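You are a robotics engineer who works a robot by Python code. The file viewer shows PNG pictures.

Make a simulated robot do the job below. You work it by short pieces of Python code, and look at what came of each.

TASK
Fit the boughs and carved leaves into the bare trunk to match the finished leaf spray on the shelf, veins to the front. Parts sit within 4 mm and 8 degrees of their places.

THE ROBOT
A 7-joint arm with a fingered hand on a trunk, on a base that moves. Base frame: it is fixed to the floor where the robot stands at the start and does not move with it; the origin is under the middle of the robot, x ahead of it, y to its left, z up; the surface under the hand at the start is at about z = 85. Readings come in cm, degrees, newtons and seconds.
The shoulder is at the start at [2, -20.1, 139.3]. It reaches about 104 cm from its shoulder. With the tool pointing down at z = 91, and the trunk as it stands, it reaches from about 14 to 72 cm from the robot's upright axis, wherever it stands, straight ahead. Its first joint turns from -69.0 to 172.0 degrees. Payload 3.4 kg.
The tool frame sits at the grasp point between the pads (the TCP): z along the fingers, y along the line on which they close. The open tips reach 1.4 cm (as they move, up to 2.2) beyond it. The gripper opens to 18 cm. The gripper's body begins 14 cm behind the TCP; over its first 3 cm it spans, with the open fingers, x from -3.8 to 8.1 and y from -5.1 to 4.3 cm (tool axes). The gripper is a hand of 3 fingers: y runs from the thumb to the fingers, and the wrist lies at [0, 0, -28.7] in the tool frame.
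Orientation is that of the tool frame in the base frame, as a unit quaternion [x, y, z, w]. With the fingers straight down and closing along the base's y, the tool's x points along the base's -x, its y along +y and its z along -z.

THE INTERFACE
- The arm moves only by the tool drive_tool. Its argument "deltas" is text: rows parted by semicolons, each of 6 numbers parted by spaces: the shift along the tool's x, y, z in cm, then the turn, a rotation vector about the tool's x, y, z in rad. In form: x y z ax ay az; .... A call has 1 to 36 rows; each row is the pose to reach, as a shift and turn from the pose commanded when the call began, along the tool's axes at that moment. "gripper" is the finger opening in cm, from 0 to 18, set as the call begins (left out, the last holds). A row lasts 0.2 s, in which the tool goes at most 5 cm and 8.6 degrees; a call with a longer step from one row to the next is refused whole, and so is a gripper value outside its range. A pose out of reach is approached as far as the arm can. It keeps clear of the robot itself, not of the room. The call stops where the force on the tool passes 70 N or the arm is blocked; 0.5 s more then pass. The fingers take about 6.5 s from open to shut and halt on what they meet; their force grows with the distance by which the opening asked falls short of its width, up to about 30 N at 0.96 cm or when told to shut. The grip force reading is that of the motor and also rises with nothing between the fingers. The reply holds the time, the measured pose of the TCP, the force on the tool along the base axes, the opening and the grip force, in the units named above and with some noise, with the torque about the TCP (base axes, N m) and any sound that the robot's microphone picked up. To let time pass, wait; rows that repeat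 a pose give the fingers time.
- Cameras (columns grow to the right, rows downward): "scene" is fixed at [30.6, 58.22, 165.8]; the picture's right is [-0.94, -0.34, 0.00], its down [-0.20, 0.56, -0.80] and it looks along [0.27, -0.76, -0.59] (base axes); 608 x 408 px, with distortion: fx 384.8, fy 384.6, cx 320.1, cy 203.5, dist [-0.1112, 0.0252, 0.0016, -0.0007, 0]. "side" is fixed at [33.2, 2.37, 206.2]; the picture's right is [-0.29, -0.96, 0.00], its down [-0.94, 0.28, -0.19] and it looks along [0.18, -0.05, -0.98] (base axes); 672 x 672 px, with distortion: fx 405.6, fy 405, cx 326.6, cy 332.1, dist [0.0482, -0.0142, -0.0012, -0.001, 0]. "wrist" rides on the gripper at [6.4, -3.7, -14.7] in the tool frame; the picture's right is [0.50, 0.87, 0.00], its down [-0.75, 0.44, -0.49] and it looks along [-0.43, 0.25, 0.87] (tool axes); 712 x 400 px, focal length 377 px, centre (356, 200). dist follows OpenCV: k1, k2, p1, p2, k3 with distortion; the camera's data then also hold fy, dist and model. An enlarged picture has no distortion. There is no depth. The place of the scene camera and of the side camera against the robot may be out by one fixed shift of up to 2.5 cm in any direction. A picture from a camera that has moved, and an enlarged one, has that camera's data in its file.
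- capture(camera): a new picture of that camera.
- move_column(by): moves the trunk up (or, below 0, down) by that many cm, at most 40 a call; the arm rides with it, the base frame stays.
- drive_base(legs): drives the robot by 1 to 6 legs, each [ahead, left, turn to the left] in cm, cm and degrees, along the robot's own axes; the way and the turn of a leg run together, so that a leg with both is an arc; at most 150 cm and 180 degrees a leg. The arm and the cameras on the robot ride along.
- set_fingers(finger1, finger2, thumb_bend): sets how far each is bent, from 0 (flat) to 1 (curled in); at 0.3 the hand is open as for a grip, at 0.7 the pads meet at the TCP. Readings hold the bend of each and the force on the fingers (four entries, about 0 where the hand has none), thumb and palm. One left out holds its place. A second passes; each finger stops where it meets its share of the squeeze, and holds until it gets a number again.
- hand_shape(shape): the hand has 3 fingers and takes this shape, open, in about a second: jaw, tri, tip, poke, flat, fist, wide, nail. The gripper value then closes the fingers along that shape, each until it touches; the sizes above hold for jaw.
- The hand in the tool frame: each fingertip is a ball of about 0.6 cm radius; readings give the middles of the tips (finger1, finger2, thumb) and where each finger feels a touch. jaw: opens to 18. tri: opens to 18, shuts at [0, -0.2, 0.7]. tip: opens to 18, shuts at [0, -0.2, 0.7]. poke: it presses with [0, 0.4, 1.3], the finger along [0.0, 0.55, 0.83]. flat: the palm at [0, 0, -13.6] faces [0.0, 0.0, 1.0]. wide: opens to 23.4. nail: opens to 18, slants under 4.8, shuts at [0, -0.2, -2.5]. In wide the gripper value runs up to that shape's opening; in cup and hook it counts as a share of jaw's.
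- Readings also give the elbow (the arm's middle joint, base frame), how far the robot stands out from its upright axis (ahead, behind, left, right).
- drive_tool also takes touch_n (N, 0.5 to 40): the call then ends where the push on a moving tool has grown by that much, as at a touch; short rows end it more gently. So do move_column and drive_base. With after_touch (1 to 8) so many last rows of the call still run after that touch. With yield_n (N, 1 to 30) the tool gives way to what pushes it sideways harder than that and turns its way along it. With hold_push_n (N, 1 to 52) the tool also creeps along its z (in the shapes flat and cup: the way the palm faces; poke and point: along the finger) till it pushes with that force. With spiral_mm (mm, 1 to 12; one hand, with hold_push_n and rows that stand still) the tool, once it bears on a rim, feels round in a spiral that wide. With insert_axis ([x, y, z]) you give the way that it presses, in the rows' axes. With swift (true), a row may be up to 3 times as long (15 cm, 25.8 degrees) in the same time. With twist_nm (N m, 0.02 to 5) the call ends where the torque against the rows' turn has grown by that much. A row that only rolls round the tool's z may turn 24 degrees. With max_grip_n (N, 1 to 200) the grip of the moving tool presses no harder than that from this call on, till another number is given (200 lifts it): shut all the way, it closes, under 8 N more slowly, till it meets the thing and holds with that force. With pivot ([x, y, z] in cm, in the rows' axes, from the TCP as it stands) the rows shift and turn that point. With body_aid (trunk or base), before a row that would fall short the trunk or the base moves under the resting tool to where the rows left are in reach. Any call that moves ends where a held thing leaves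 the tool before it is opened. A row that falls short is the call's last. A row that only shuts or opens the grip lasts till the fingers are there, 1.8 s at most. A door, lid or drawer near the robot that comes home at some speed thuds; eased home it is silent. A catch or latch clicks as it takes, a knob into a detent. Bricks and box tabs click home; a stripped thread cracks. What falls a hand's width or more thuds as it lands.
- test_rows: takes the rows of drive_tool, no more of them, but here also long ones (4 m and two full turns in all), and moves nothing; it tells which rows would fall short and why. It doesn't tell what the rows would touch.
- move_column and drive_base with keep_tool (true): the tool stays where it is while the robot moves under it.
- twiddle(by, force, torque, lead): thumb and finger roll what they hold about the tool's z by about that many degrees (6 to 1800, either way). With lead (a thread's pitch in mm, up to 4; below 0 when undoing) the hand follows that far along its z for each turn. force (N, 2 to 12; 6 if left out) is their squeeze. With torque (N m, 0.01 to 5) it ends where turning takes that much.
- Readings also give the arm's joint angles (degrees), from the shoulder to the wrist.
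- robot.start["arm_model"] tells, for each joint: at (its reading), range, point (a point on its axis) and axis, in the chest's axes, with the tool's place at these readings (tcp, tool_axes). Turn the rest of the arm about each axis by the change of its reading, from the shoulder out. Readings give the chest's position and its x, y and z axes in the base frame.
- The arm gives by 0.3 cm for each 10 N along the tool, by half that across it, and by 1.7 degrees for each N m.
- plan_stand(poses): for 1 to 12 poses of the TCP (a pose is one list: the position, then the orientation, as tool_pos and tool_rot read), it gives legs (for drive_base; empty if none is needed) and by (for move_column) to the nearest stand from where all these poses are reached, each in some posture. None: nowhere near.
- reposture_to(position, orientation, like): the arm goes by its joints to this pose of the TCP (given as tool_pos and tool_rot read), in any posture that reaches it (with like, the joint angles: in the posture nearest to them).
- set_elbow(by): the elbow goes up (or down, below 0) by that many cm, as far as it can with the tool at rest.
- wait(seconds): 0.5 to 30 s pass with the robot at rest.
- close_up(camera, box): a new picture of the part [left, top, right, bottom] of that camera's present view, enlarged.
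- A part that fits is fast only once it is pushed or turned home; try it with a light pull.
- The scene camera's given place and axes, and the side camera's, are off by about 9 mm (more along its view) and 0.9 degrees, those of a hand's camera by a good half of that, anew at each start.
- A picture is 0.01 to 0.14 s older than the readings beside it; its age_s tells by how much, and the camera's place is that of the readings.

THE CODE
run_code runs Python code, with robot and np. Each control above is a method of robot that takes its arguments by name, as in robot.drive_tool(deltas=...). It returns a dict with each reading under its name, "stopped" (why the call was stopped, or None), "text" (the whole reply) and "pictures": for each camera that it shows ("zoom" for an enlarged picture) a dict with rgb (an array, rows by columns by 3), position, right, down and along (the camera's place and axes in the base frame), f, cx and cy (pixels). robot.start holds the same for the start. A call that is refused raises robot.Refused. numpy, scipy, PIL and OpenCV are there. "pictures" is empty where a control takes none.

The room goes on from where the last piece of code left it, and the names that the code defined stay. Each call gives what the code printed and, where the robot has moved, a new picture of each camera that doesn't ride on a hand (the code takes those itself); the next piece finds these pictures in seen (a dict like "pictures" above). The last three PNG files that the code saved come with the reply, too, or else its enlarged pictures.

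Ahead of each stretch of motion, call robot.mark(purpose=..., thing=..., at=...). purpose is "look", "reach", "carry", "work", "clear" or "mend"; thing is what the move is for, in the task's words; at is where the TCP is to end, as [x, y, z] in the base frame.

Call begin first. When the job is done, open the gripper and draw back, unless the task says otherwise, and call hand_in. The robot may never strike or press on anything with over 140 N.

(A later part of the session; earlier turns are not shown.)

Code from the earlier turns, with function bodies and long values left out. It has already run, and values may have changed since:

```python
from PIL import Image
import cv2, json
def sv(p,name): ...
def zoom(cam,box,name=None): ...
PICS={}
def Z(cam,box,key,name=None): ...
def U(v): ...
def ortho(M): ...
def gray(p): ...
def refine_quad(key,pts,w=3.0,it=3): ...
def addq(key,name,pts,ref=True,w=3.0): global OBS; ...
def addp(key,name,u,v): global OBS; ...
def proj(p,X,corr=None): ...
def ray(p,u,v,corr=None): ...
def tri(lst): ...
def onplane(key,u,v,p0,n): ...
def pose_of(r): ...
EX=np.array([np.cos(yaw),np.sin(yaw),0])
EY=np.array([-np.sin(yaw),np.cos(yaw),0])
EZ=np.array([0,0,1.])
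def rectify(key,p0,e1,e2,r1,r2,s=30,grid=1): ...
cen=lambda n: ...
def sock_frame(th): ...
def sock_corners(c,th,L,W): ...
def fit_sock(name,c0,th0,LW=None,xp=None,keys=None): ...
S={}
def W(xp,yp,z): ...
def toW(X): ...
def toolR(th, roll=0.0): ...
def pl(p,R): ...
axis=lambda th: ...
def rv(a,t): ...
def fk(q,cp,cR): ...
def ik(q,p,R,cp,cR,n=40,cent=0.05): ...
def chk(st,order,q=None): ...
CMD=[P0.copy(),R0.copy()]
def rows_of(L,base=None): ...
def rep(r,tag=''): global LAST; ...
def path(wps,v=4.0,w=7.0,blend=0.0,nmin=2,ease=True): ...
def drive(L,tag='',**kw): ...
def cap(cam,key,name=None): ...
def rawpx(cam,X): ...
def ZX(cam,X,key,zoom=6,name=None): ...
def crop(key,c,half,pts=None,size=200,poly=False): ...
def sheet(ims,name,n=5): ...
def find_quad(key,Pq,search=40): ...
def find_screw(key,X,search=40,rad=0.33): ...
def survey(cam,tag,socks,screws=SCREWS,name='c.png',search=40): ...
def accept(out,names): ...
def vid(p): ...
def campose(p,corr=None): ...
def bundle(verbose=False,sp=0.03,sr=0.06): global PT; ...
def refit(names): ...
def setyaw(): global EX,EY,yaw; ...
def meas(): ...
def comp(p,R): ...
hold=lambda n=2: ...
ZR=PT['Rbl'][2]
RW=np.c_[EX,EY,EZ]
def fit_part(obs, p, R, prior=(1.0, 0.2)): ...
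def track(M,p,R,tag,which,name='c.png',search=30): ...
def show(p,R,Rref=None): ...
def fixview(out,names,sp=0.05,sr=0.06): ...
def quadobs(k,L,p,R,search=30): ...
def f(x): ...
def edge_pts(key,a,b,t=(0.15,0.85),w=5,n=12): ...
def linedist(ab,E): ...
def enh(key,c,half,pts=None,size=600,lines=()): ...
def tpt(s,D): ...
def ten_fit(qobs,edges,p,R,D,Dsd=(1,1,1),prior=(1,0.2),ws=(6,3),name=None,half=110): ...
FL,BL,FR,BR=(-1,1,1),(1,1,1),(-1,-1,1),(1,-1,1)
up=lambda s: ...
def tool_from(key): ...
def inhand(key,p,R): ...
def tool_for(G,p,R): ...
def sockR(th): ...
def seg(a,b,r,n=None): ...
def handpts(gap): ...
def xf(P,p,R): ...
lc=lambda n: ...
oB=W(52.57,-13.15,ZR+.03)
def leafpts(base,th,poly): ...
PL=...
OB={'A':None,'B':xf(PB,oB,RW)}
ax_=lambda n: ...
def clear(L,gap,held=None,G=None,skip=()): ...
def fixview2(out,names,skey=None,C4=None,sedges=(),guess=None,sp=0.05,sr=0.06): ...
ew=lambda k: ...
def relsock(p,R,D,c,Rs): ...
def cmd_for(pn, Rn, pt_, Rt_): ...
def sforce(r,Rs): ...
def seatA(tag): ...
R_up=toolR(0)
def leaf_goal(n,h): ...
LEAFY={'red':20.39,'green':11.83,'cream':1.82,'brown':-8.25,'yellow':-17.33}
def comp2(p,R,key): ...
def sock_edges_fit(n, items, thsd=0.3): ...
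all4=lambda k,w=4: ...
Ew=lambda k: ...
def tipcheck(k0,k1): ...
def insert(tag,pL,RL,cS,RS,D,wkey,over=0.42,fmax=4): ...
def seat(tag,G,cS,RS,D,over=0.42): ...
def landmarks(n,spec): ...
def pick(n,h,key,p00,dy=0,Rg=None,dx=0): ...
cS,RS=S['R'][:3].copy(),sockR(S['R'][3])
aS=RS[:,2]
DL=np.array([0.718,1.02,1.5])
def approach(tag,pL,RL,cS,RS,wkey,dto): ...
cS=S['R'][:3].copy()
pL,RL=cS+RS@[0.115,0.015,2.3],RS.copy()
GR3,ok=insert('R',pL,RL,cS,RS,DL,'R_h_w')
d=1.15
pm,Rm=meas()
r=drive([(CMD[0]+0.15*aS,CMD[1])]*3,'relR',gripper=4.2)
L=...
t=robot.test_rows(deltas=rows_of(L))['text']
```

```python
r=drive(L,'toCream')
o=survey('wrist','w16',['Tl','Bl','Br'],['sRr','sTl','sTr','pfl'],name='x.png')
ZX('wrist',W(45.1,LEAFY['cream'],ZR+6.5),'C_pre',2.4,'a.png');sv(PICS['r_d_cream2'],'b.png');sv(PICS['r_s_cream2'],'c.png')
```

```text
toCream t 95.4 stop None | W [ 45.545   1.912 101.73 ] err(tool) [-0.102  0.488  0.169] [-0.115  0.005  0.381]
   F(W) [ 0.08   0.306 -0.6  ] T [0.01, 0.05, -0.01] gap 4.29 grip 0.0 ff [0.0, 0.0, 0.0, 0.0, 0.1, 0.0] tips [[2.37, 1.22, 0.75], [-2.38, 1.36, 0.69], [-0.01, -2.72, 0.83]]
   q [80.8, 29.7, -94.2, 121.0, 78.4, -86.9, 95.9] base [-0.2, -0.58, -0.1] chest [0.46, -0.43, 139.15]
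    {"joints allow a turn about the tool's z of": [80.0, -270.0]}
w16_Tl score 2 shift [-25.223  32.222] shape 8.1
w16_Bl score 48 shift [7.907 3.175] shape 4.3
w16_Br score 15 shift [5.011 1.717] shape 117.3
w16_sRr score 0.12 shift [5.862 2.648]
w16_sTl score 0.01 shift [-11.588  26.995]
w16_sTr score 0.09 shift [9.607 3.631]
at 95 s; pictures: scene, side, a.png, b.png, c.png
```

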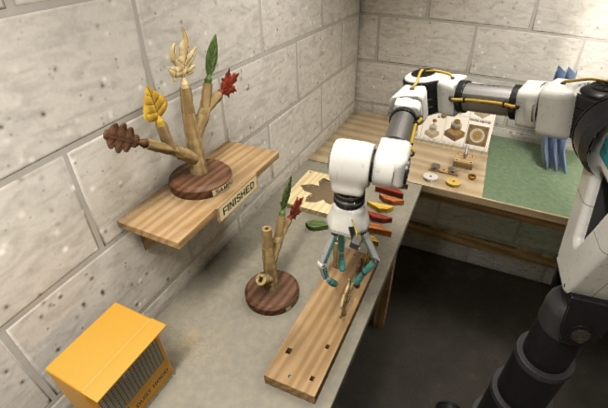

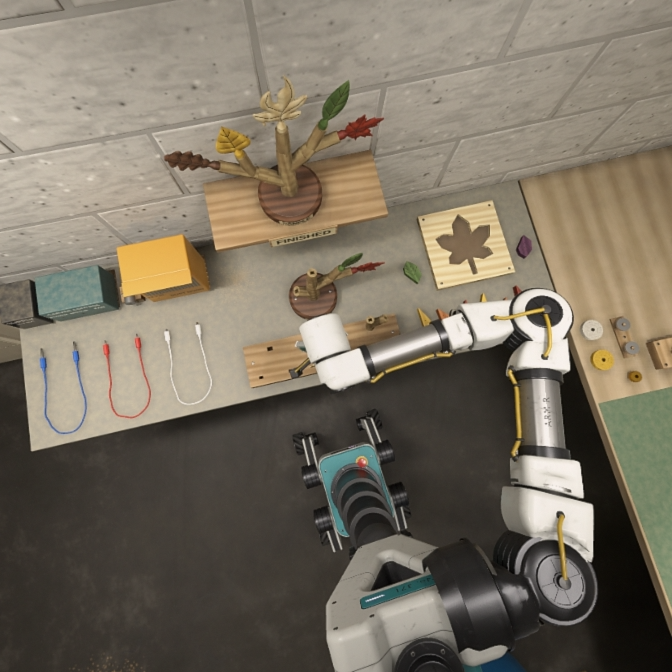

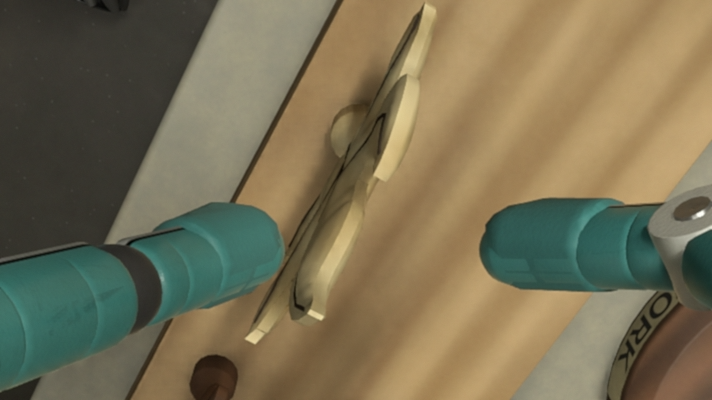

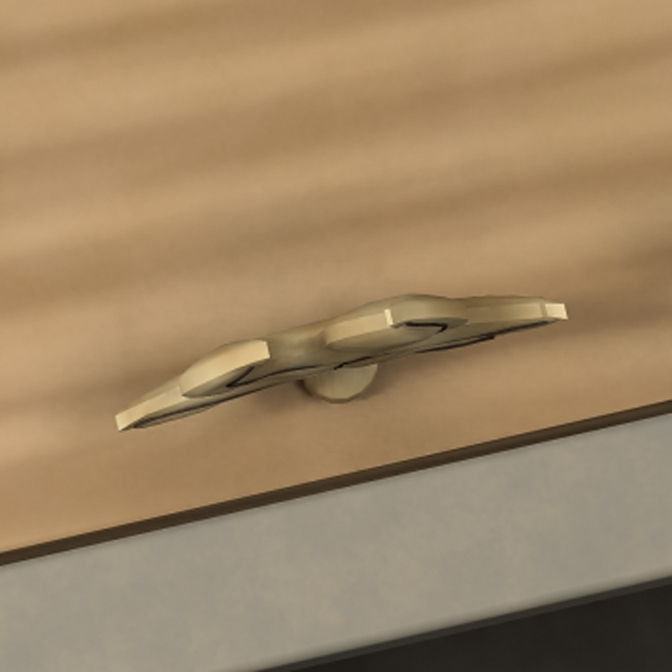

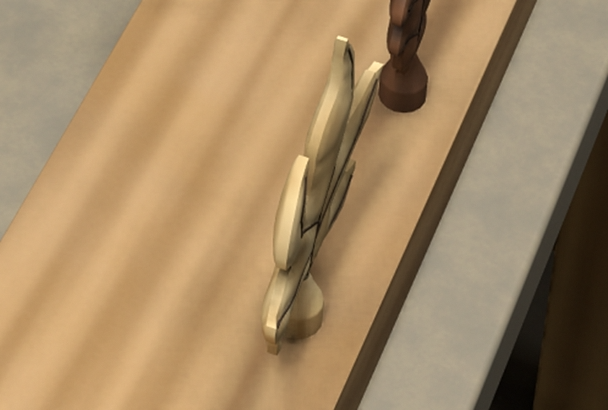

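```python
fixview2(o,['sRr','sTr'],sp=0.1,sr=0.1)
w_,d_,s_='C_pre','r_d_cream2','r_s_cream2'
TCr,p00=landmarks('cream',[[(w_,307,314),(d_,392,326),(s_,348,39)],[(w_,322,321),(d_,389,309),(s_,337,36)],[(w_,373,175),(d_,270,358),(s_,308,158)],[(w_,386,182),(d_,266,341),(s_,298,155)],[(w_,245,339),(d_,567,318),(s_,383,65)],[(w_,256,344),(d_,565,304),(s_,374,61)]])
G=pick('cream',4.2,'C_pre',p00,dy=-0.15,dx=-0.05)
cS,RS=S['Tt'][:3].copy(),sockR(S['Tt'][3]);aS=RS[:,2]
robot.mark(purpose='carry',thing='pale leaf to the top of the trunk',at=[float(v) for v in tool_for(G,cS,RS)[0]])
r=drive(path([(CMD[0]+4.5*EZ,CMD[1])],v=0.9),'liftC')
pm,Rm=meas();pL,RL=pm+Rm@G[0],Rm@G[1]
o=survey('wrist','w17',['Bl'],['sRr','sTr'],name='x.png')
ZX('wrist',pL,'C_l_w',6,'a.png');ZX('scene',pL+3*EZ,'C_l_s',8,'b.png');ZX('wrist',pL+6.5*EZ,'C_l_wt',1.4,'c.png')
```

```text
view fix [-0.075 -0.022  0.064] [ 0.018 -0.063 -0.023] rms 0.41
    sRr [0.22  0.212]
    sTr [-0.465 -0.28 ]
[-0.771 -0.834 11.905] [0.016, 0.013, 0.003]
[-0.438 -0.847 11.868] [0.021, 0.025, 0.005]
[-0.54   1.45   9.093] [0.015, 0.025, 0.015]
[-0.22   1.451  9.079] [0.016, 0.015, 0.005]
[-0.895 -4.286  7.479] [0.017, 0.008, 0.009]
[-0.603 -4.296  7.494] [0.043, 0.035, 0.018]
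down cream t 97.5 stop None | W [45.149  1.836 93.12 ] err(tool) [0.112 0.235 0.204] [-0.112  0.025  0.375]
   F(W) [ 1.124 -0.325  0.3  ] T [-0.02, 0.04, -0.01] gap 3.35 grip 0.2 ff [0.0, 0.0, 0.1, 0.0, 0.0, 0.0] tips [[1.91, 1.16, 0.67], [-1.89, 1.15, 0.7], [0.0, -2.29, 0.73]]
   q [73.6, 29.0, -100.1, 116.6, 68.6, -81.0, 94.6] base [-0.2, -0.58, -0.1] chest [0.52, -0.41, 139.41]
    {"joints allow a turn about the tool's z of": [80.0, -270.0]}
off [ 0.166 -0.201  0.045]
close cream t 99.4 stop None | W [45.139  1.835 93.11 ] err(tool) [0.112 0.225 0.214] [-0.112  0.025  0.537]
   F(W) [ 0.174 -1.091  0.5  ] T [0.0, 0.0, -0.01] gap 0.86 grip 15.6 ff [13.0, 14.0, 0.0, 0.0, 16.9, 0.0] tips [[0.41, 0.52, 0.48], [-0.47, 0.54, 0.63], [-0.05, -1.05, 0.7]]
   q [73.6, 29.0, -100.1, 116.6, 68.6, -81.0, 94.6] base [-0.2, -0.58, -0.1] chest [0.52, -0.41, 139.41]
    {'mean force': [0.13, 0.05, 0.18], 'touch': [[0.19, 0.3, 0.61], [-0.27, 0.15, 0.69], [-0.06, -0.61, 0.7]], "joints allow a turn about the tool's z of": [80.0, -270.0]}
liftC t 101.4 stop None | W [45.336  1.588 97.61 ] err(tool) [-0.137  0.42   0.214] [-0.362 -0.211  0.13 ]
   F(W) [ 0.431  1.031 -0.2  ] T [-0.03, 0.01, 0.04] gap 0.96 grip 15.0 ff [12.3, 13.6, 0.0, 0.0, 19.2, 0.1] tips [[0.42, 0.24, 0.57], [-0.59, 0.33, 0.59], [-0.07, -1.2, 0.71]]
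   q [77.9, 29.6, -97.8, 119.6, 73.6, -83.8, 95.3] base [-0.2, -0.58, -0.1] chest [0.48, -0.45, 139.1]
    {'touch': [[0.31, -0.02, 0.72], [-0.38, 0.0, 0.75], [0.02, -0.91, 0.63]], "joints allow a turn about the tool's z of": [80.0, -270.0]}
w17_sRr score 0.12 shift [11.97   2.185]
w17_sTr score 0.09 shift [15.865  7.71 ]
at 101 s; pictures: scene, side, a.png, b.png, c.png
```

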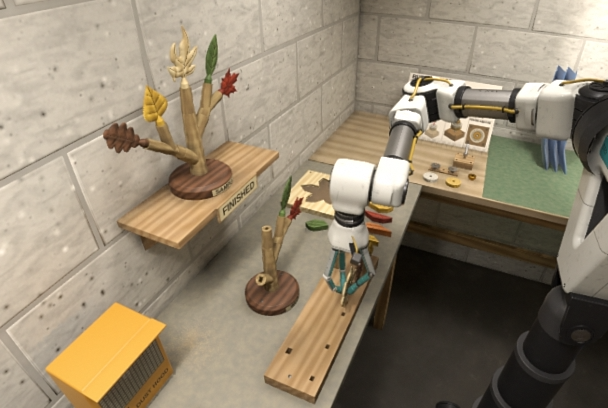

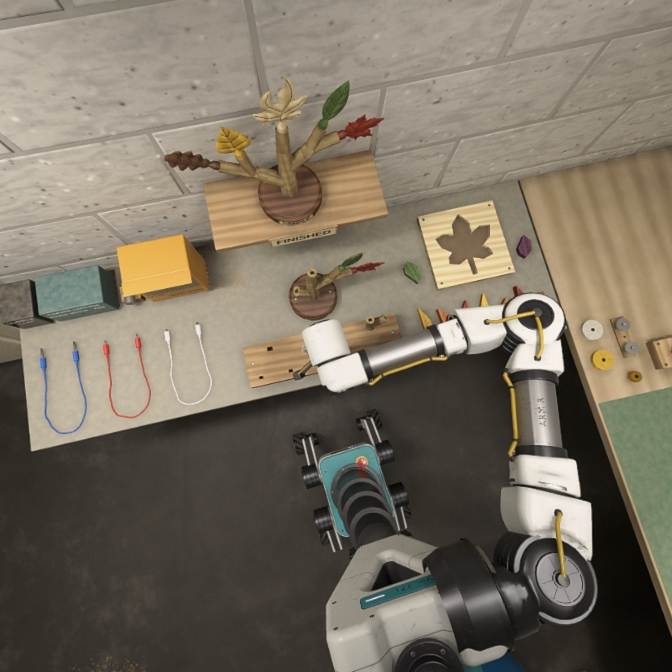

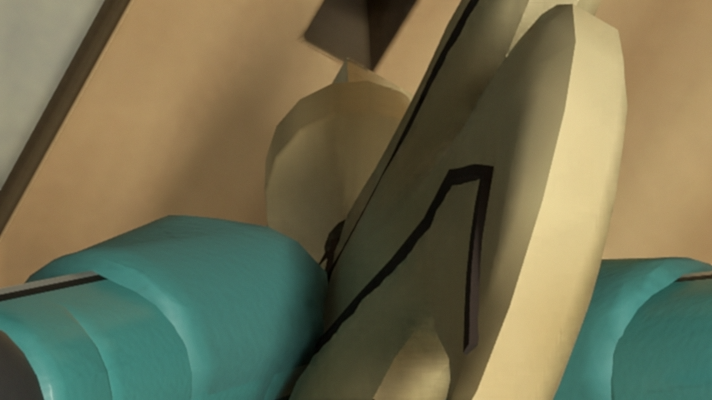

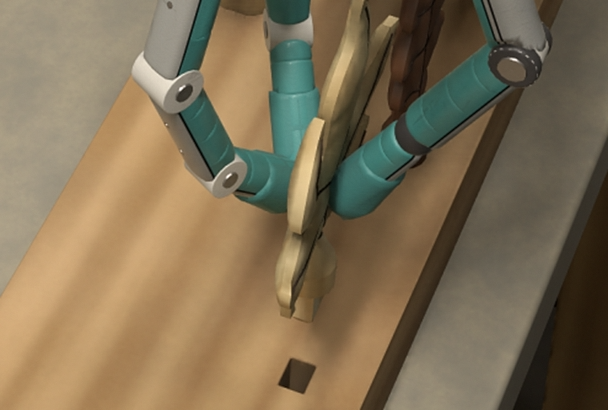

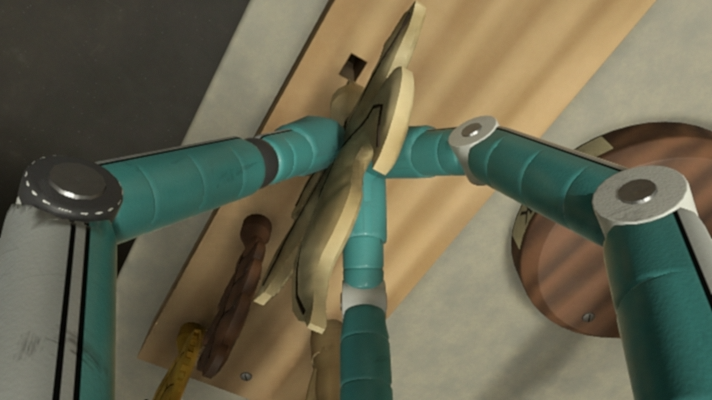

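```python
fixview2(o,['sRr','sTr'],sp=0.1,sr=0.1)
ob=[('C_l_w',[tpt(FL,DL)],[(346,59)]),('C_l_wt',TCr,[(307,326),(322,334),(373,168),(386,175),(253,301),(263,306)]),('C_l_s',[tpt(FL,DL),*TCr[2:]],[(312,321),(325,120),(315,117),(399,19),(390,15)])]
pL,RL=fit_part(ob,pL,RL);show(pL,RL)
for k,Lc,uv in ob: print(k,(proj(k,pL+np.array(Lc)@RL.T)-uv).ravel().round(1))
GC=inhand('C_l_w',pL,RL);print(GC)
h1=tool_for(GC,cS+5.5*aS,RS);h0=tool_for(GC,cS+2.8*aS,RS);OB['cream']=None
L=path([(W(47,1.7,105),toolR(0)),(W(57,1,117.5),toolR(-2)),comp(*h1),comp(*h0)],v=2.5,w=6,blend=1.1)
clear(L,1.0,PL['cream'],GC);clear(L[:-3],1.0,PL['cream'],GC);clear([tool_for(GC,cS,RS)],4.2);print(robot.test_rows(deltas=rows_of(L))['text'])
```

```text
view fix [-0.133 -0.043  0.036] [ 0.013 -0.127 -0.107] rms 0.76
    sRr [0.015 0.945]
    sTr [-0.374 -1.047]
 fit rms px 0.87 sd [0.006 0.01  0.022] [0.063 0.048 0.13 ]
 pose W [44.937  1.751 93.023] rot [-3.328 -1.578  0.573]
C_l_w [-0.3  0. ]
C_l_wt [-1.1  1.3 -0.1 -0.7  0.  -0.2 -0.2 -0.8 -0.2  0.2 -1.  -0.2]
C_l_s [-1.7  1.5 -1.2  0.3 -2.1  0.  -0.4 -1.  -0.6 -0.6]
(array([ 0.097, -0.424,  4.578]), array([[ 0.007,  0.998,  0.055],
       [ 1.   , -0.005, -0.024],
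       [-0.024,  0.055, -0.998]]))
17 rows; clear: {('hand', 'shelf'): (3.7, 16), ('hand', 'sign'): (3.0, 16), ('part', 'green'): (3.4, 16), ('part', 'brown'): (3.3, 0), ('part', 'trunk'): (0.4, 16), ('part', 'rack'): (3.4, 0)}
14 rows; clear: {('part', 'brown'): (3.3, 0), ('part', 'trunk'): (3.4, 13), ('part', 'rack'): (3.4, 0)}
1 rows; clear: {('hand', 'green'): (3.0, 0), ('hand', 'trunk'): (3.3, 0), ('hand', 'shelf'): (2.4, 0), ('hand', 'sign'): (1.7, 0), ('hand', 'mbase'): (3.6, 0)}
every row is in reach
fingertips at the last pose, as now bent (base frame): [[66.1, -4.2, 114.6], [66.1, -5.1, 114.5], [64.6, -4.5, 114.5]]
at 101 s; pictures: scene, side
```

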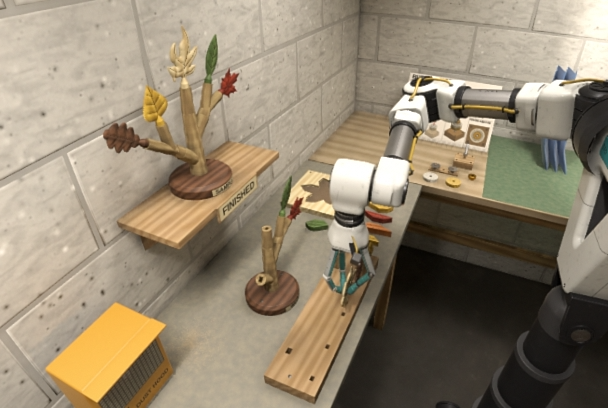

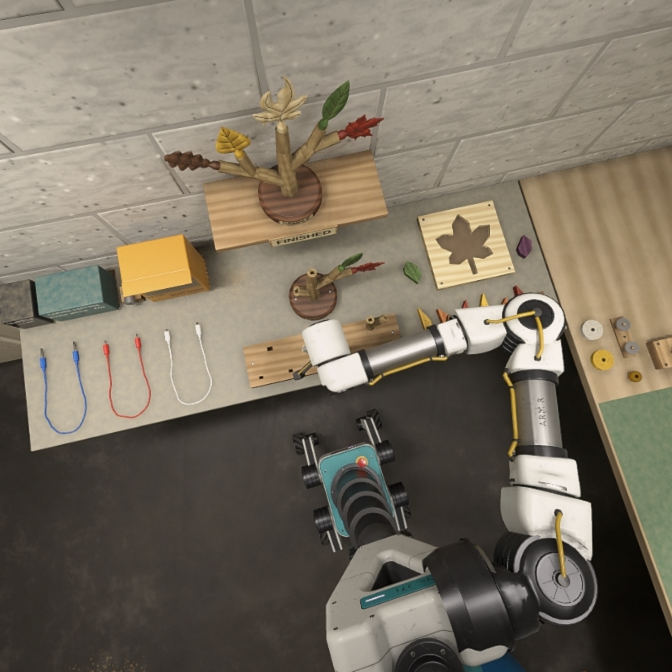

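```python
r=drive(L+[L[-1]],'carryC')
pm,Rm=meas();pL,RL=pm+Rm@GC[0],Rm@GC[1];relsock(pL,RL,DL,cS,RS)
o=survey('wrist','w18',['Bl','Br','Tl'],['sTr','sTl','sRr','pfl','pbl'],name='x.png')
ZX('wrist',pL+6.5*RL[:,2],'C_h_wt',1.4)
ZX('wrist',cS+1.0*aS,'C_h_w',6,'a.png');ZX('side',cS+6*aS,'C_h_d',10,'b.png');ZX('scene',cS+7*aS,'C_h_st',5);ZX('scene',cS+2*aS,'C_h_s',10,'c.png')
```

```text
carryC t 105.4 stop None | W [ 66.059  -0.431 115.3  ] err(tool) [-0.265  0.339 -0.166] [-0.469 -0.087 -0.101]
   F(W) [ 0.013 -0.2    0.   ] T [0.05, 0.01, 0.0] gap 0.97 grip 15.0 ff [11.9, 13.0, 0.1, 0.1, 19.5, 0.0] tips [[0.47, 0.27, 0.56], [-0.59, 0.33, 0.59], [0.01, -1.33, 0.72]]
   q [90.9, 23.1, -83.2, 81.0, 93.5, -92.1, 62.3] base [-0.2, -0.58, -0.1] chest [0.45, -0.28, 139.07]
    {'touch': [[0.38, 0.05, 0.67], [-0.37, 0.02, 0.7], [-0.03, -0.94, 0.75]], "joints allow a turn about the tool's z of": [110.0, -230.0]}
 tip in socket frame [-0.068 -0.119  1.647] base [-0.071 -0.122  3.147] rot [ 0.121 -0.104  0.187]
w18_Bl score 98 shift [19.094 -0.652] shape 0.4
w18_Br score 9 shift [-16.237  -4.076] shape 9.4
w18_Tl score 81 shift [11.495  2.945] shape 0.3
w18_sTr score 0.01 shift [-34.785 -22.001]
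w18_sTl score 0.02 shift [21.894 42.758]
w18_sRr score 0.10 shift [ 9.596 -5.577]
w18_pfl score 0.05 shift [ 5.506 -4.717]
w18_pbl score 0.08 shift [ 8.722 -0.372]
at 105 s; pictures: scene, side, a.png, b.png, c.png
```

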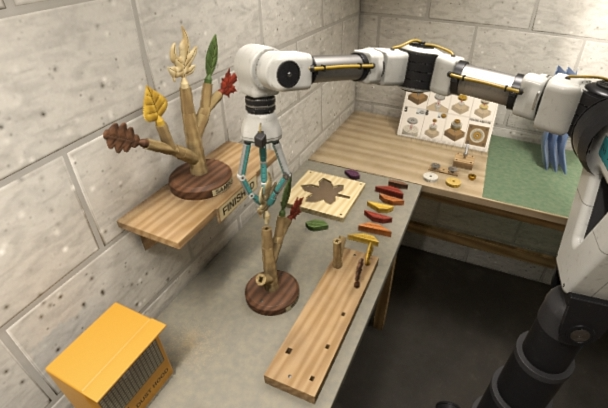

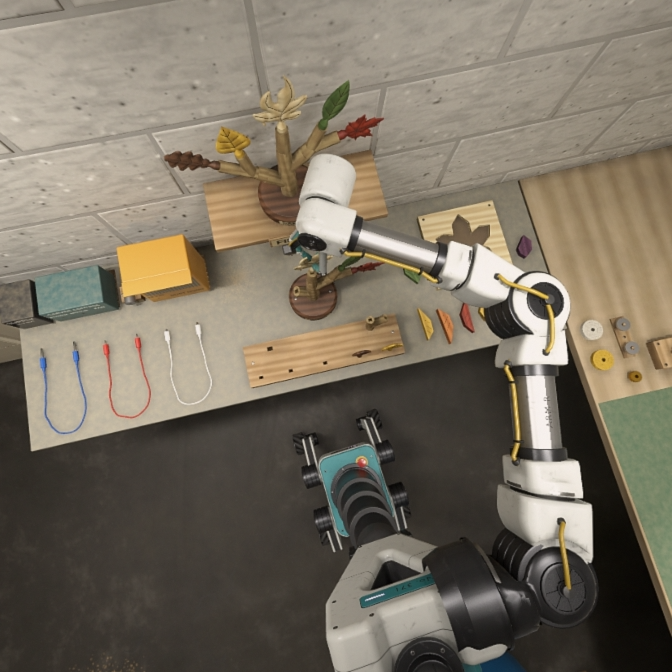

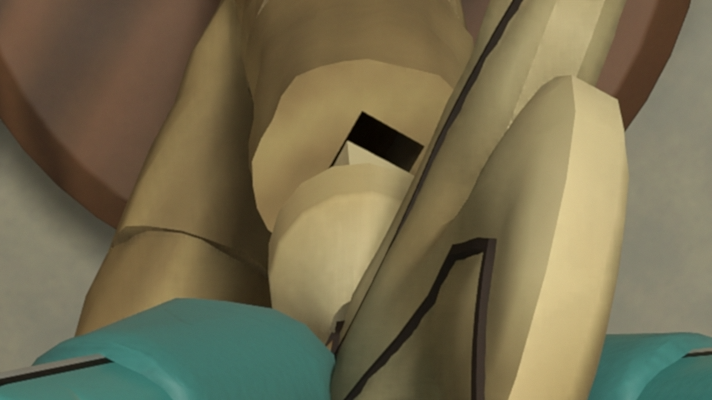

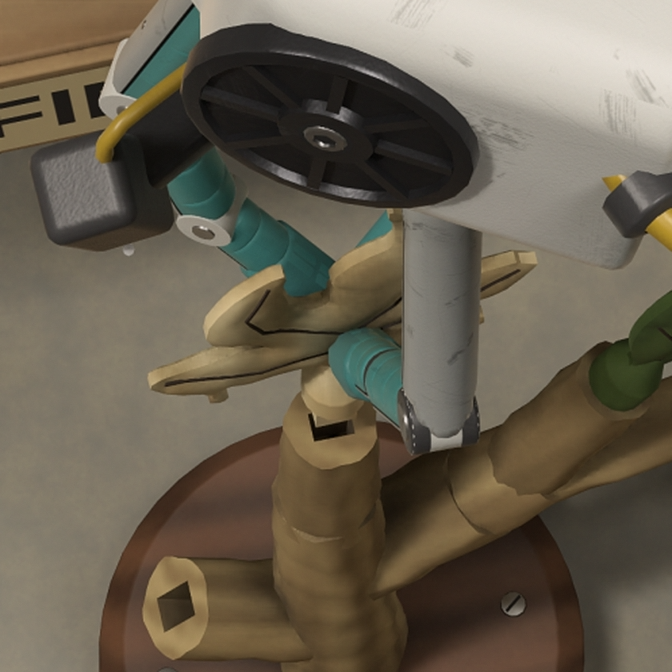

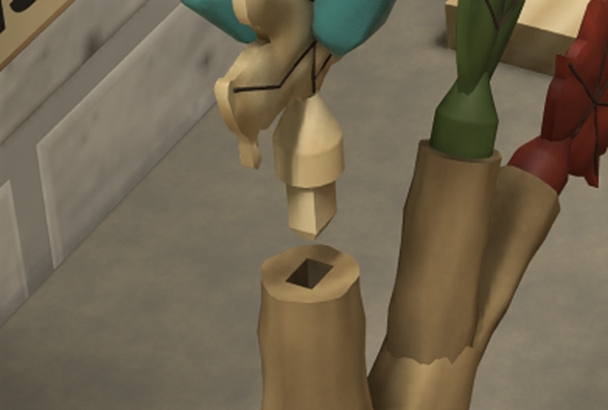

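```python
C=sock_corners(cS,*S['Tt'][3:6])
fixview2(o,['Bl','Tl','sRr','pbl'],'C_h_w',C,[(3,0,(.1,.9)),(3,2,(.1,.45)),(0,1,(.05,.2))],(3,(362,111)),sp=0.15,sr=0.15)
pt,Rt=tool_from('C_h_w');pL,RL=pt+Rt@GC[0],Rt@GC[1];relsock(pL,RL,DL,cS,RS)
ob=[('C_h_d',TCr[2:],np.array([(284,278),(279,264),(538,264),(534,250)]))]
pL,RL=fit_part(ob+[('C_h_w',[tpt(FL,DL)],[(348,140)]),('C_h_s',[tpt(FL,DL),tpt(BL,DL)],[(317,233),(288,226)])],pL,RL,prior=(.2,.02))
E=[('C_h_w',FL,BL,(.1,.8)),('C_h_w',FL,FR,(.05,.25)),('C_h_w',FL,up(FL),(.08,.25))]+[('C_h_s',FL,up(FL),(.1,.7)),('C_h_s',BL,up(BL),(.1,.6)),('C_h_s',FR,up(FR),(.05,.35)),('C_h_s',FL,BL,(.2,.8))]
pL,RL,D_=ten_fit(ob,E,pL,RL,DL,Dsd=(.005,.005,.05),prior=(.3,.05),ws=(4,3),name='a.png',half=130);relsock(pL,RL,DL,cS,RS)
def overlay(key,X,name):
    im=np.ascontiguousarray(PICS[key]['rgb']).astype(np.uint8)
    for q in proj(key,X): cv2.circle(im,tuple(np.round(q).astype(int).tolist()),2,(255,0,255),-1)
    Image.fromarray(im).save(name)
overlay('C_h_wt',pL+TCr@RL.T,'b.png')
```

```text
view fix [-0.081  0.053 -0.137] [ 0.064 -0.139 -0.058] rms 0.91
   sock edge 3 0 -0.04 0.06
   sock edge 3 2 -0.39 0.98
   sock edge 0 1 -0.11 0.03
    Bl [-0.758 -0.404]
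    Tl [-0.197  0.103]
    sRr [6.152 4.762]
    pbl [-0.632 -1.516]
 tip in socket frame [-0.1    0.051  1.659] base [-0.1    0.045  3.159] rot [ 0.255 -0.01   0.059]
 fit rms px 0.72 sd [0.006 0.006 0.016] [0.06  0.061 0.16 ]
D [0.714 1.02  1.505] sd [0.005 0.005 0.05 ] [0.08  0.121 0.21 ] [0.006 0.005 0.048]
   C_h_w (-1, 1, 1) (1, 1, 1) 0.20 0.13
   C_h_w (-1, 1, 1) (-1, -1, 1) 0.57 0.76
   C_h_w (-1, 1, 1) (-1, 1, 0) 0.03 1.23
   C_h_s (-1, 1, 1) (-1, 1, 0) -0.12 0.12
   C_h_s (1, 1, 1) (1, 1, 0) -0.44 0.18
   C_h_s (-1, -1, 1) (-1, -1, 0) 0.04 0.12
   C_h_s (-1, 1, 1) (1, 1, 1) 0.04 0.10
   C_h_d [-0.6 -0.3  0.8  0.5 -0.6 -1.   0.5  0.6]
 tip in socket frame [-0.222  0.048  1.683] base [-0.211  0.048  3.183] rot [0.015 0.44  1.835]
at 105 s; pictures: a.png, b.png
```

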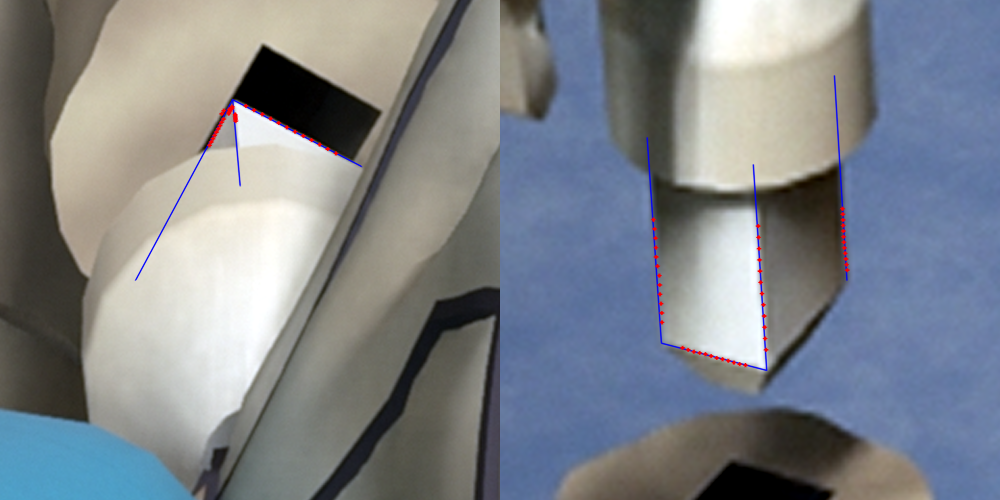

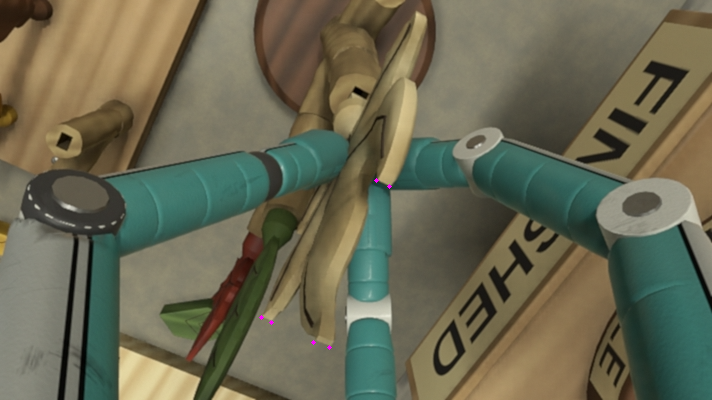

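```python
GC2,ok=insert('C',pL+0.03*EX,RL,cS,RS,DL,'C_h_w')
ZX('scene',cS+2*aS,'t1',10,'a.png');ZX('wrist',cS+1.0*aS,'t2',6,'b.png')
```

```text
insC t 108.4 stop None | W [ 66.13   -0.296 112.74 ] err(tool) [-0.205  0.293  0.027] [-0.222 -0.417  0.187]
   F(W) [ 0.127 -0.392 -0.3  ] T [-0.01, -0.02, -0.02] gap 0.97 grip 14.5 ff [12.1, 13.2, 0.0, 0.0, 19.9, 0.1] tips [[0.47, 0.27, 0.56], [-0.59, 0.33, 0.59], [0.01, -1.33, 0.72]]
   q [89.0, 23.0, -84.0, 81.2, 91.6, -90.5, 64.3] base [-0.2, -0.58, -0.1] chest [0.45, -0.29, 139.07]
    {'touch': [[0.4, -0.07, 0.72], [-0.43, -0.05, 0.71], [-0.06, -0.89, 0.72]], "joints allow a turn about the tool's z of": [110.0, -230.0]}
   F(socket) [ 0.127 -0.408 -0.278] T [-0.009 -0.022 -0.019]
 tip in socket frame [-0.059 -0.141 -0.897] base [-0.054 -0.129  0.603] rot [-0.463  0.186 -0.14 ]
at 108 s; pictures: scene, side, a.png, b.png
```

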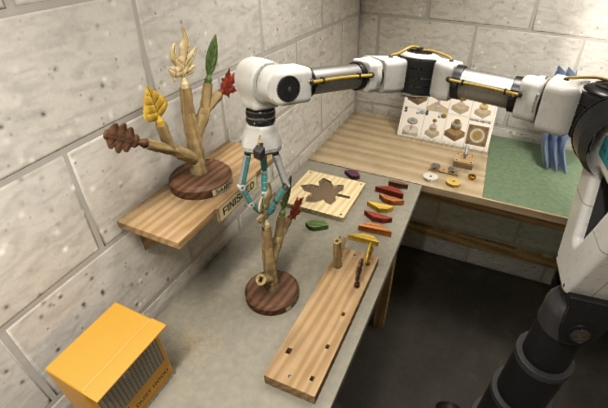

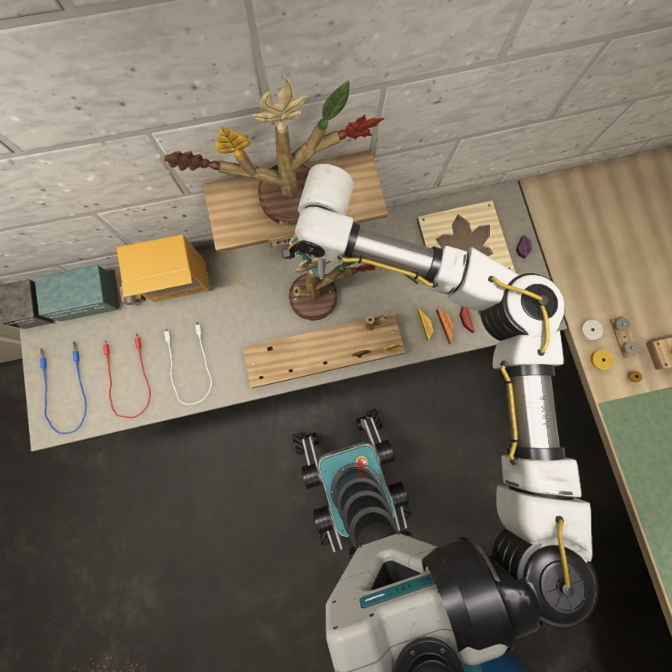

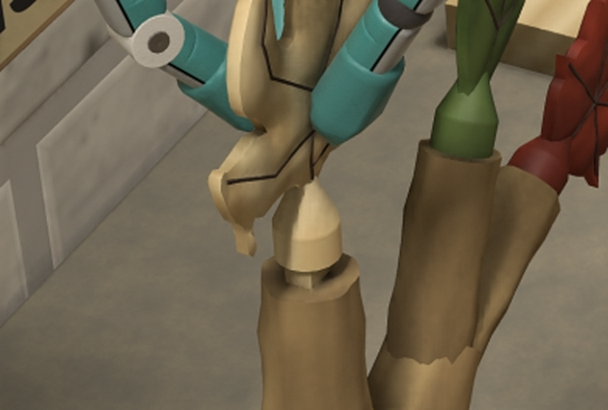

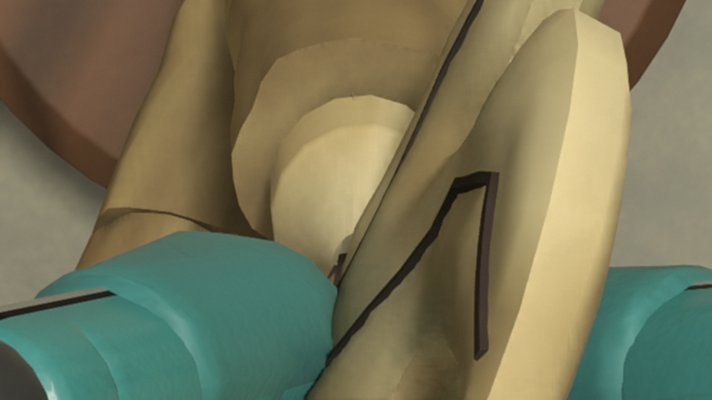

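```python
robot.mark(purpose='work',thing='press the pale leaf home',at=[float(v) for v in tool_for(GC2,cS,RS)[0]])
d=1.05
r=drive([(CMD[0]-x*aS,CMD[1]) for x in list(np.linspace(0,d,7)[1:])+[d,d]],'seatC');sforce(r,RS)
pm,Rm=meas();relsock(pm+Rm@GC2[0],Rm@GC2[1],DL,cS,RS)
ZX('scene',cS+2*aS,'t1',10,'a.png')
assert (RS.T@np.array(r['mean force']))[2]>2.5
robot.mark(purpose='clear',thing='pale leaf',at=[float(v) for v in meas()[0]+10*aS])
OB['cream']=xf(PL['cream'],cS,RS)
r=drive([(CMD[0]+0.2*aS,CMD[1])]*3,'relC',gripper=4.2)
ZX('scene',cS+2*aS,'t2',10,'b.png');cap('wrist','t','c.png')
RB=toolR(0,-30);aBl=axis(np.degrees(S['Bl'][3]));gB=S['Bl'][:3]-3.2*aBl+0.7*EZ
L=path([(CMD[0]+10.5*aS+0.1*EX,CMD[1]),(W(57,-4,122),toolR(-2,-8)),comp(gB+11*EZ,RB),comp(gB+5.5*EZ+0.25*EY,RB)],v=2.8,blend=0.9)
clear(L,4.2);clear(L[6:-1],4.2);print(robot.test_rows(deltas=rows_of(L))['text'])
clear([(gB,RB)],4.2)
```

```text
seatC t 110.1 stop None | W [ 66.177  -0.092 112.13 ] err(tool) [-0.008  0.324 -0.393] [-0.379 -0.242  0.262]
   F(W) [ 0.314 -1.683  8.7  ] T [-0.03, 0.01, -0.01] gap 1.04 grip 14.9 ff [13.1, 14.5, 0.0, 0.0, 22.1, 0.0] tips [[0.47, 0.27, 0.56], [-0.43, 0.32, 0.66], [0.01, -1.33, 0.72]]
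   q [88.3, 22.8, -84.1, 81.0, 91.0, -89.9, 64.2] base [-0.2, -0.58, -0.1] chest [0.28, -0.51, 139.14]
    {'mean force': [0.31, -1.5, 8.15], 'touch': [[0.37, 0.03, 0.65], [-0.42, -0.01, 0.76], [-0.03, -1.01, 0.71]], "joints allow a turn about the tool's z of": [110.0, -230.0]}
   F(socket) [ 0.41  -1.033  8.218] T [-0.031  0.007 -0.01 ]
 tip in socket frame [ 0.005  0.048 -1.517] base [ 0.006  0.056 -0.017] rot [-0.295  0.027 -0.227]
relC t 111.3 stop None | W [ 66.277  -0.246 111.8  ] err(tool) [-0.206  0.442  0.115] [-0.208 -0.252  0.109]
   F(W) [ 0.007 -0.1    0.2  ] T [0.02, -0.03, 0.01] gap 4.33 grip 0.1 ff [0.0, 0.0, 0.0, 0.1, 0.0, 0.1] tips [[2.33, 1.29, 0.72], [-2.31, 1.28, 0.75], [0.02, -2.82, 0.73]]
   q [88.2, 22.9, -84.2, 81.0, 90.9, -89.9, 64.1] base [-0.2, -0.58, -0.1] chest [0.57, -0.58, 139.15]
    {'mean force': [-0.17, 0.34, 0.5], "joints allow a turn about the tool's z of": [110.0, -230.0]}
18 rows; clear: {('hand', 'B'): (1.9, 17), ('hand', 'cream'): (0.4, 0), ('hand', 'green'): (3.0, 0), ('hand', 'shelf'): (2.7, 0), ('hand', 'sign'): (2.0, 0), ('hand', 'mbase'): (3.7, 0)}
11 rows; clear: {('hand', 'B'): (2.7, 10), ('hand', 'cream'): (3.7, 0)}
every row is in reach
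fingertips at the last pose, as now bent (base frame): [[51.7, -13.0, 100.8], [53.7, -17.2, 100.8], [48.9, -16.9, 100.8]]
1 rows; clear: {('hand', 'B'): (0.9, 0), ('hand', 'yellow'): (2.8, 0)}
at 111 s; pictures: scene, side, a.png, b.png, c.png
```

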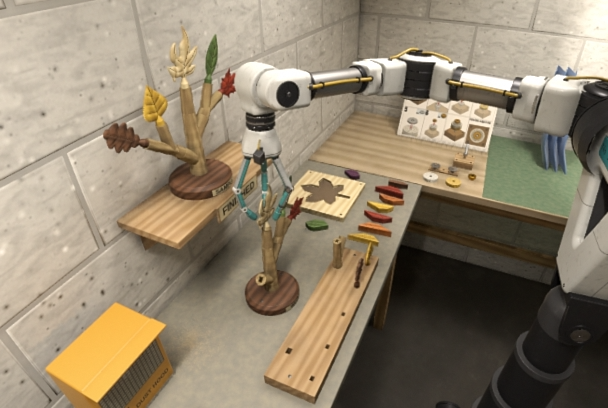

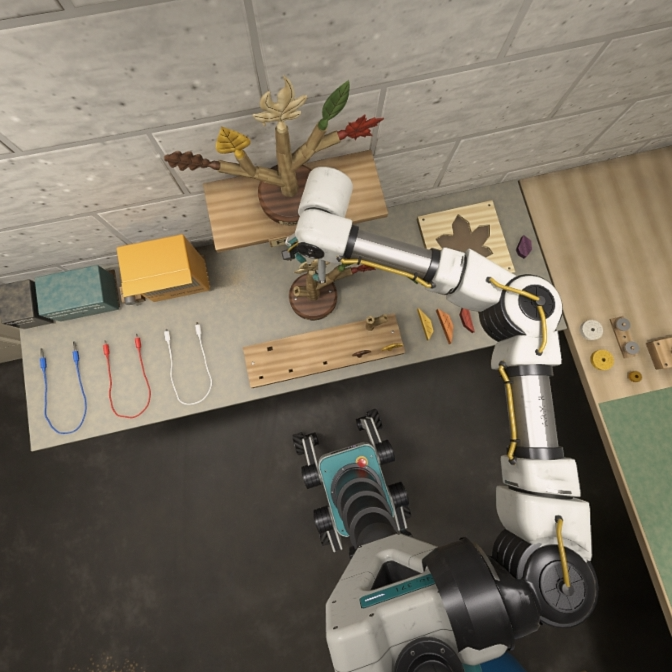

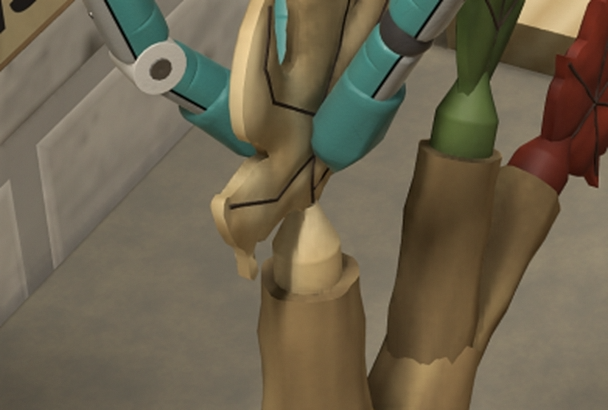

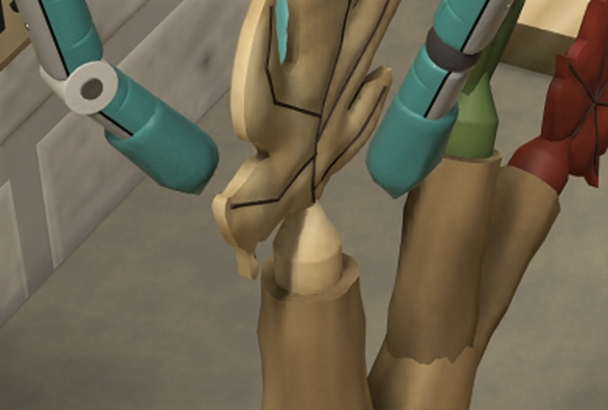

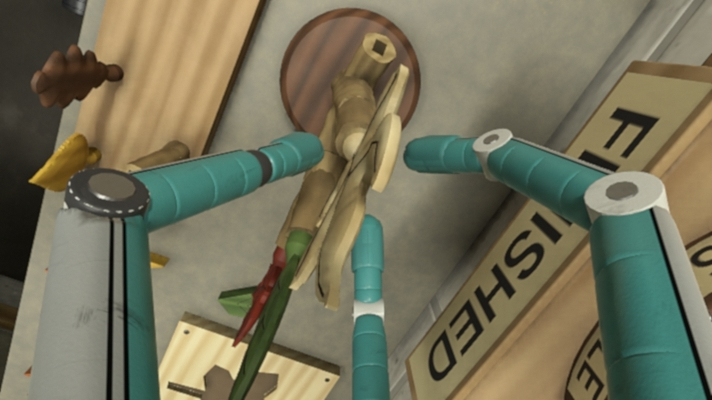

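```python
ZX('side',W(45.1,LEAFY['brown'],ZR+5),'r_d_brown2',14);ZX('scene',W(45.1,LEAFY['brown'],ZR+5.5),'r_s_brown2',9)
ZX('side',W(45.1,LEAFY['yellow'],ZR+5),'r_d_yellow2',14);ZX('scene',W(45.1,LEAFY['yellow'],ZR+4.5),'r_s_yellow2',10)
L=path([(CMD[0]+11.3*aS+0.05*EX,CMD[1]),(W(57,-4,122.5),toolR(-2,-8)),comp(gB+11*EZ,RB),comp(gB+5.5*EZ+0.25*EY,RB)],v=2.8,blend=0.9)
clear(L[5:],4.2)
robot.mark(purpose='reach',thing='left bough (long fork) in the rack',at=[float(v) for v in gB])
r=drive(L,'toB')
o=survey('wrist','w19',['Bl','Br'],['sRr','sTr','pfl','pfr'],name='b.png');cap('wrist','w19','a.png')
```

```text
13 rows; clear: {('hand', 'B'): (1.9, 12), ('hand', 'cream'): (2.9, 0)}
toB t 115.6 stop None | W [ 52.442 -11.924 101.32 ] err(tool) [-0.023  0.334  0.202] [-0.008 -0.064  0.529]
   F(W) [ 0.1    0.007 -0.1  ] T [0.04, 0.01, 0.01] gap 4.27 grip 0.0 ff [0.1, 0.0, 0.0, 0.0, 0.1, 0.1] tips [[2.42, 1.4, 0.8], [-2.31, 1.28, 0.75], [0.03, -2.77, 0.69]]
   q [79.6, 45.8, -91.6, 116.6, 79.3, -85.2, 45.6] base [-0.2, -0.58, -0.1] chest [0.4, -0.47, 139.27]
    {"joints allow a turn about the tool's z of": [130.0, -210.0]}
w19_Bl score 75 shift [ 0.992 10.172] shape 0.2
w19_Br score 49 shift [1.08  8.994] shape 0.7
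w19_sRr score 0.15 shift [0.861 8.546]
w19_sTr score 0.06 shift [2.993 4.763]
w19_pfl score 0.11 shift [2.194 6.332]
w19_pfr score 0.01 shift [-30.177  -2.424]
at 116 s; pictures: scene, side, b.png, a.png
```

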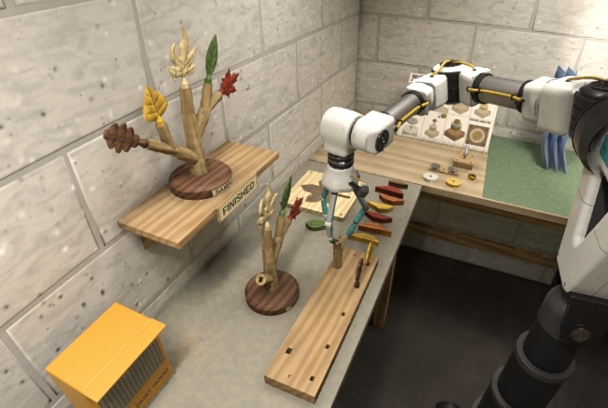

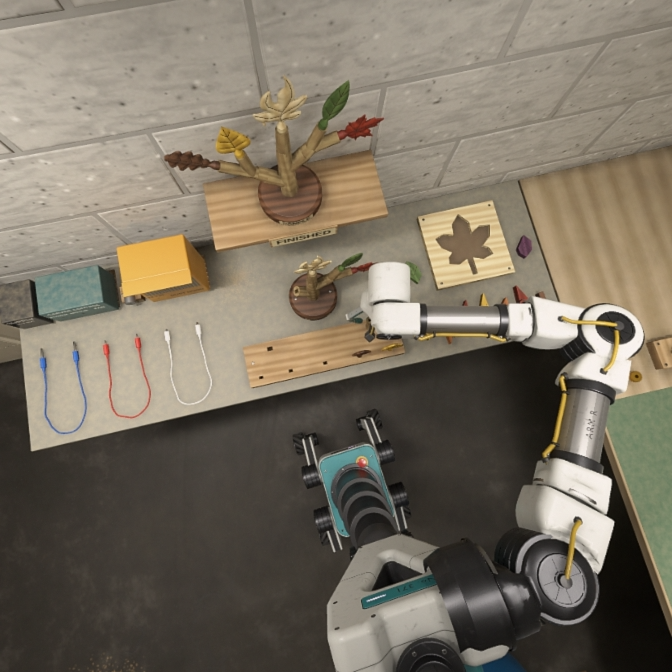

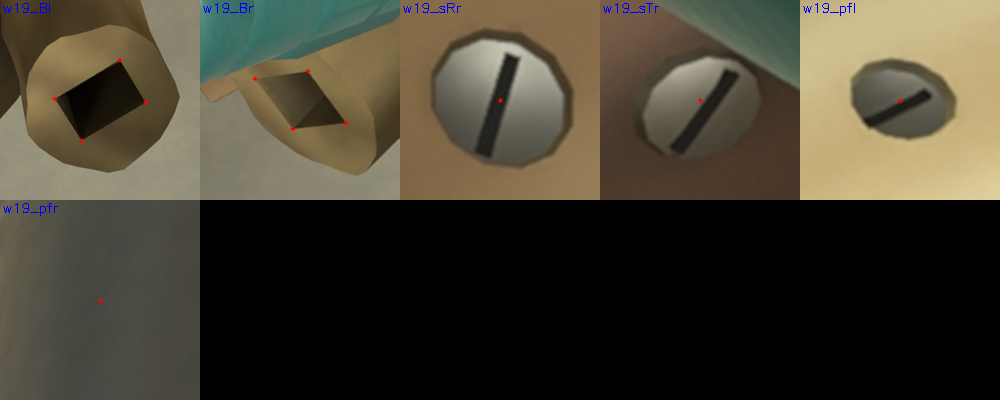

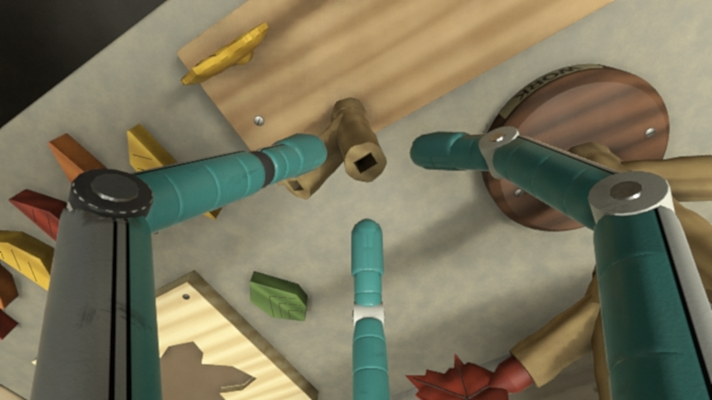

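```python
fixview2(o,['Bl','Br','sRr','sTr','pfl'],sp=0.1,sr=0.1)
r=drive(path([comp2(gB,RB,'w19')],v=1.6),'downB',gripper=3.6);off=RB.T@(meas()[0]-gB);print('off',off)
Z('wrist',[230,100,510,257],'B_pre','a.png')
assert np.abs(off).max()<0.3 and not r['stopped']
r=drive(hold(3),'closeB',gripper=0,max_grip_n=20)
Z('wrist',[230,100,510,257],'B_grip','b.png')
pm,Rm=meas();GB0=(Rm.T@(oB-pm),Rm.T@RW)
```

```text
view fix [ 0.008 -0.08   0.015] [ 0.016 -0.055  0.056] rms 0.31
    Bl [ 0.064 -0.193]
    Br [0.003 0.269]
    sRr [ 0.078 -0.982]
    sTr [-0.579  0.591]
    pfl [0.058 0.031]
downB t 117.3 stop None | W [ 52.625 -12.694  96.05 ] err(tool) [-0.241  0.301  0.013] [ 0.126 -0.262  0.255]
   F(W) [-0.32   0.279  1.   ] T [-0.02, 0.01, 0.0] gap 3.66 grip 0.1 ff [0.1, 0.1, 0.1, 0.0, 0.0, 0.0] tips [[2.1, 1.19, 0.68], [-2.11, 1.28, 0.75], [-0.03, -2.41, 0.65]]
   q [74.8, 45.2, -93.9, 113.8, 73.7, -81.4, 44.0] base [-0.2, -0.58, -0.1] chest [0.39, -0.47, 139.27]
    {"joints allow a turn about the tool's z of": [130.0, -220.0]}
off [-0.168 -0.039 -0.176]
closeB t 119.0 stop None | W [ 52.595 -12.696  96.   ] err(tool) [-0.227  0.274  0.063] [ 0.029 -0.202  0.255]
   F(W) [0.2   0.013 0.   ] T [0.0, -0.03, 0.04] gap 1.86 grip 19.9 ff [17.6, 18.5, 0.0, 0.0, 17.3, 0.1] tips [[1.21, 0.69, 0.69], [-1.42, 0.84, 0.61], [0.01, -1.0, 0.5]]
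   q [74.8, 45.3, -94.0, 113.9, 73.6, -81.3, 44.0] base [-0.2, -0.58, -0.1] chest [0.4, -0.47, 139.27]
    {'mean force': [-0.07, 0.0, -0.1], 'touch': [[0.85, 0.61, 0.6], [-1.09, 0.67, 0.58], [0.06, -0.61, 0.53]], "joints allow a turn about the tool's z of": [130.0, -220.0]}
at 119 s; pictures: scene, side, a.png, b.png
```

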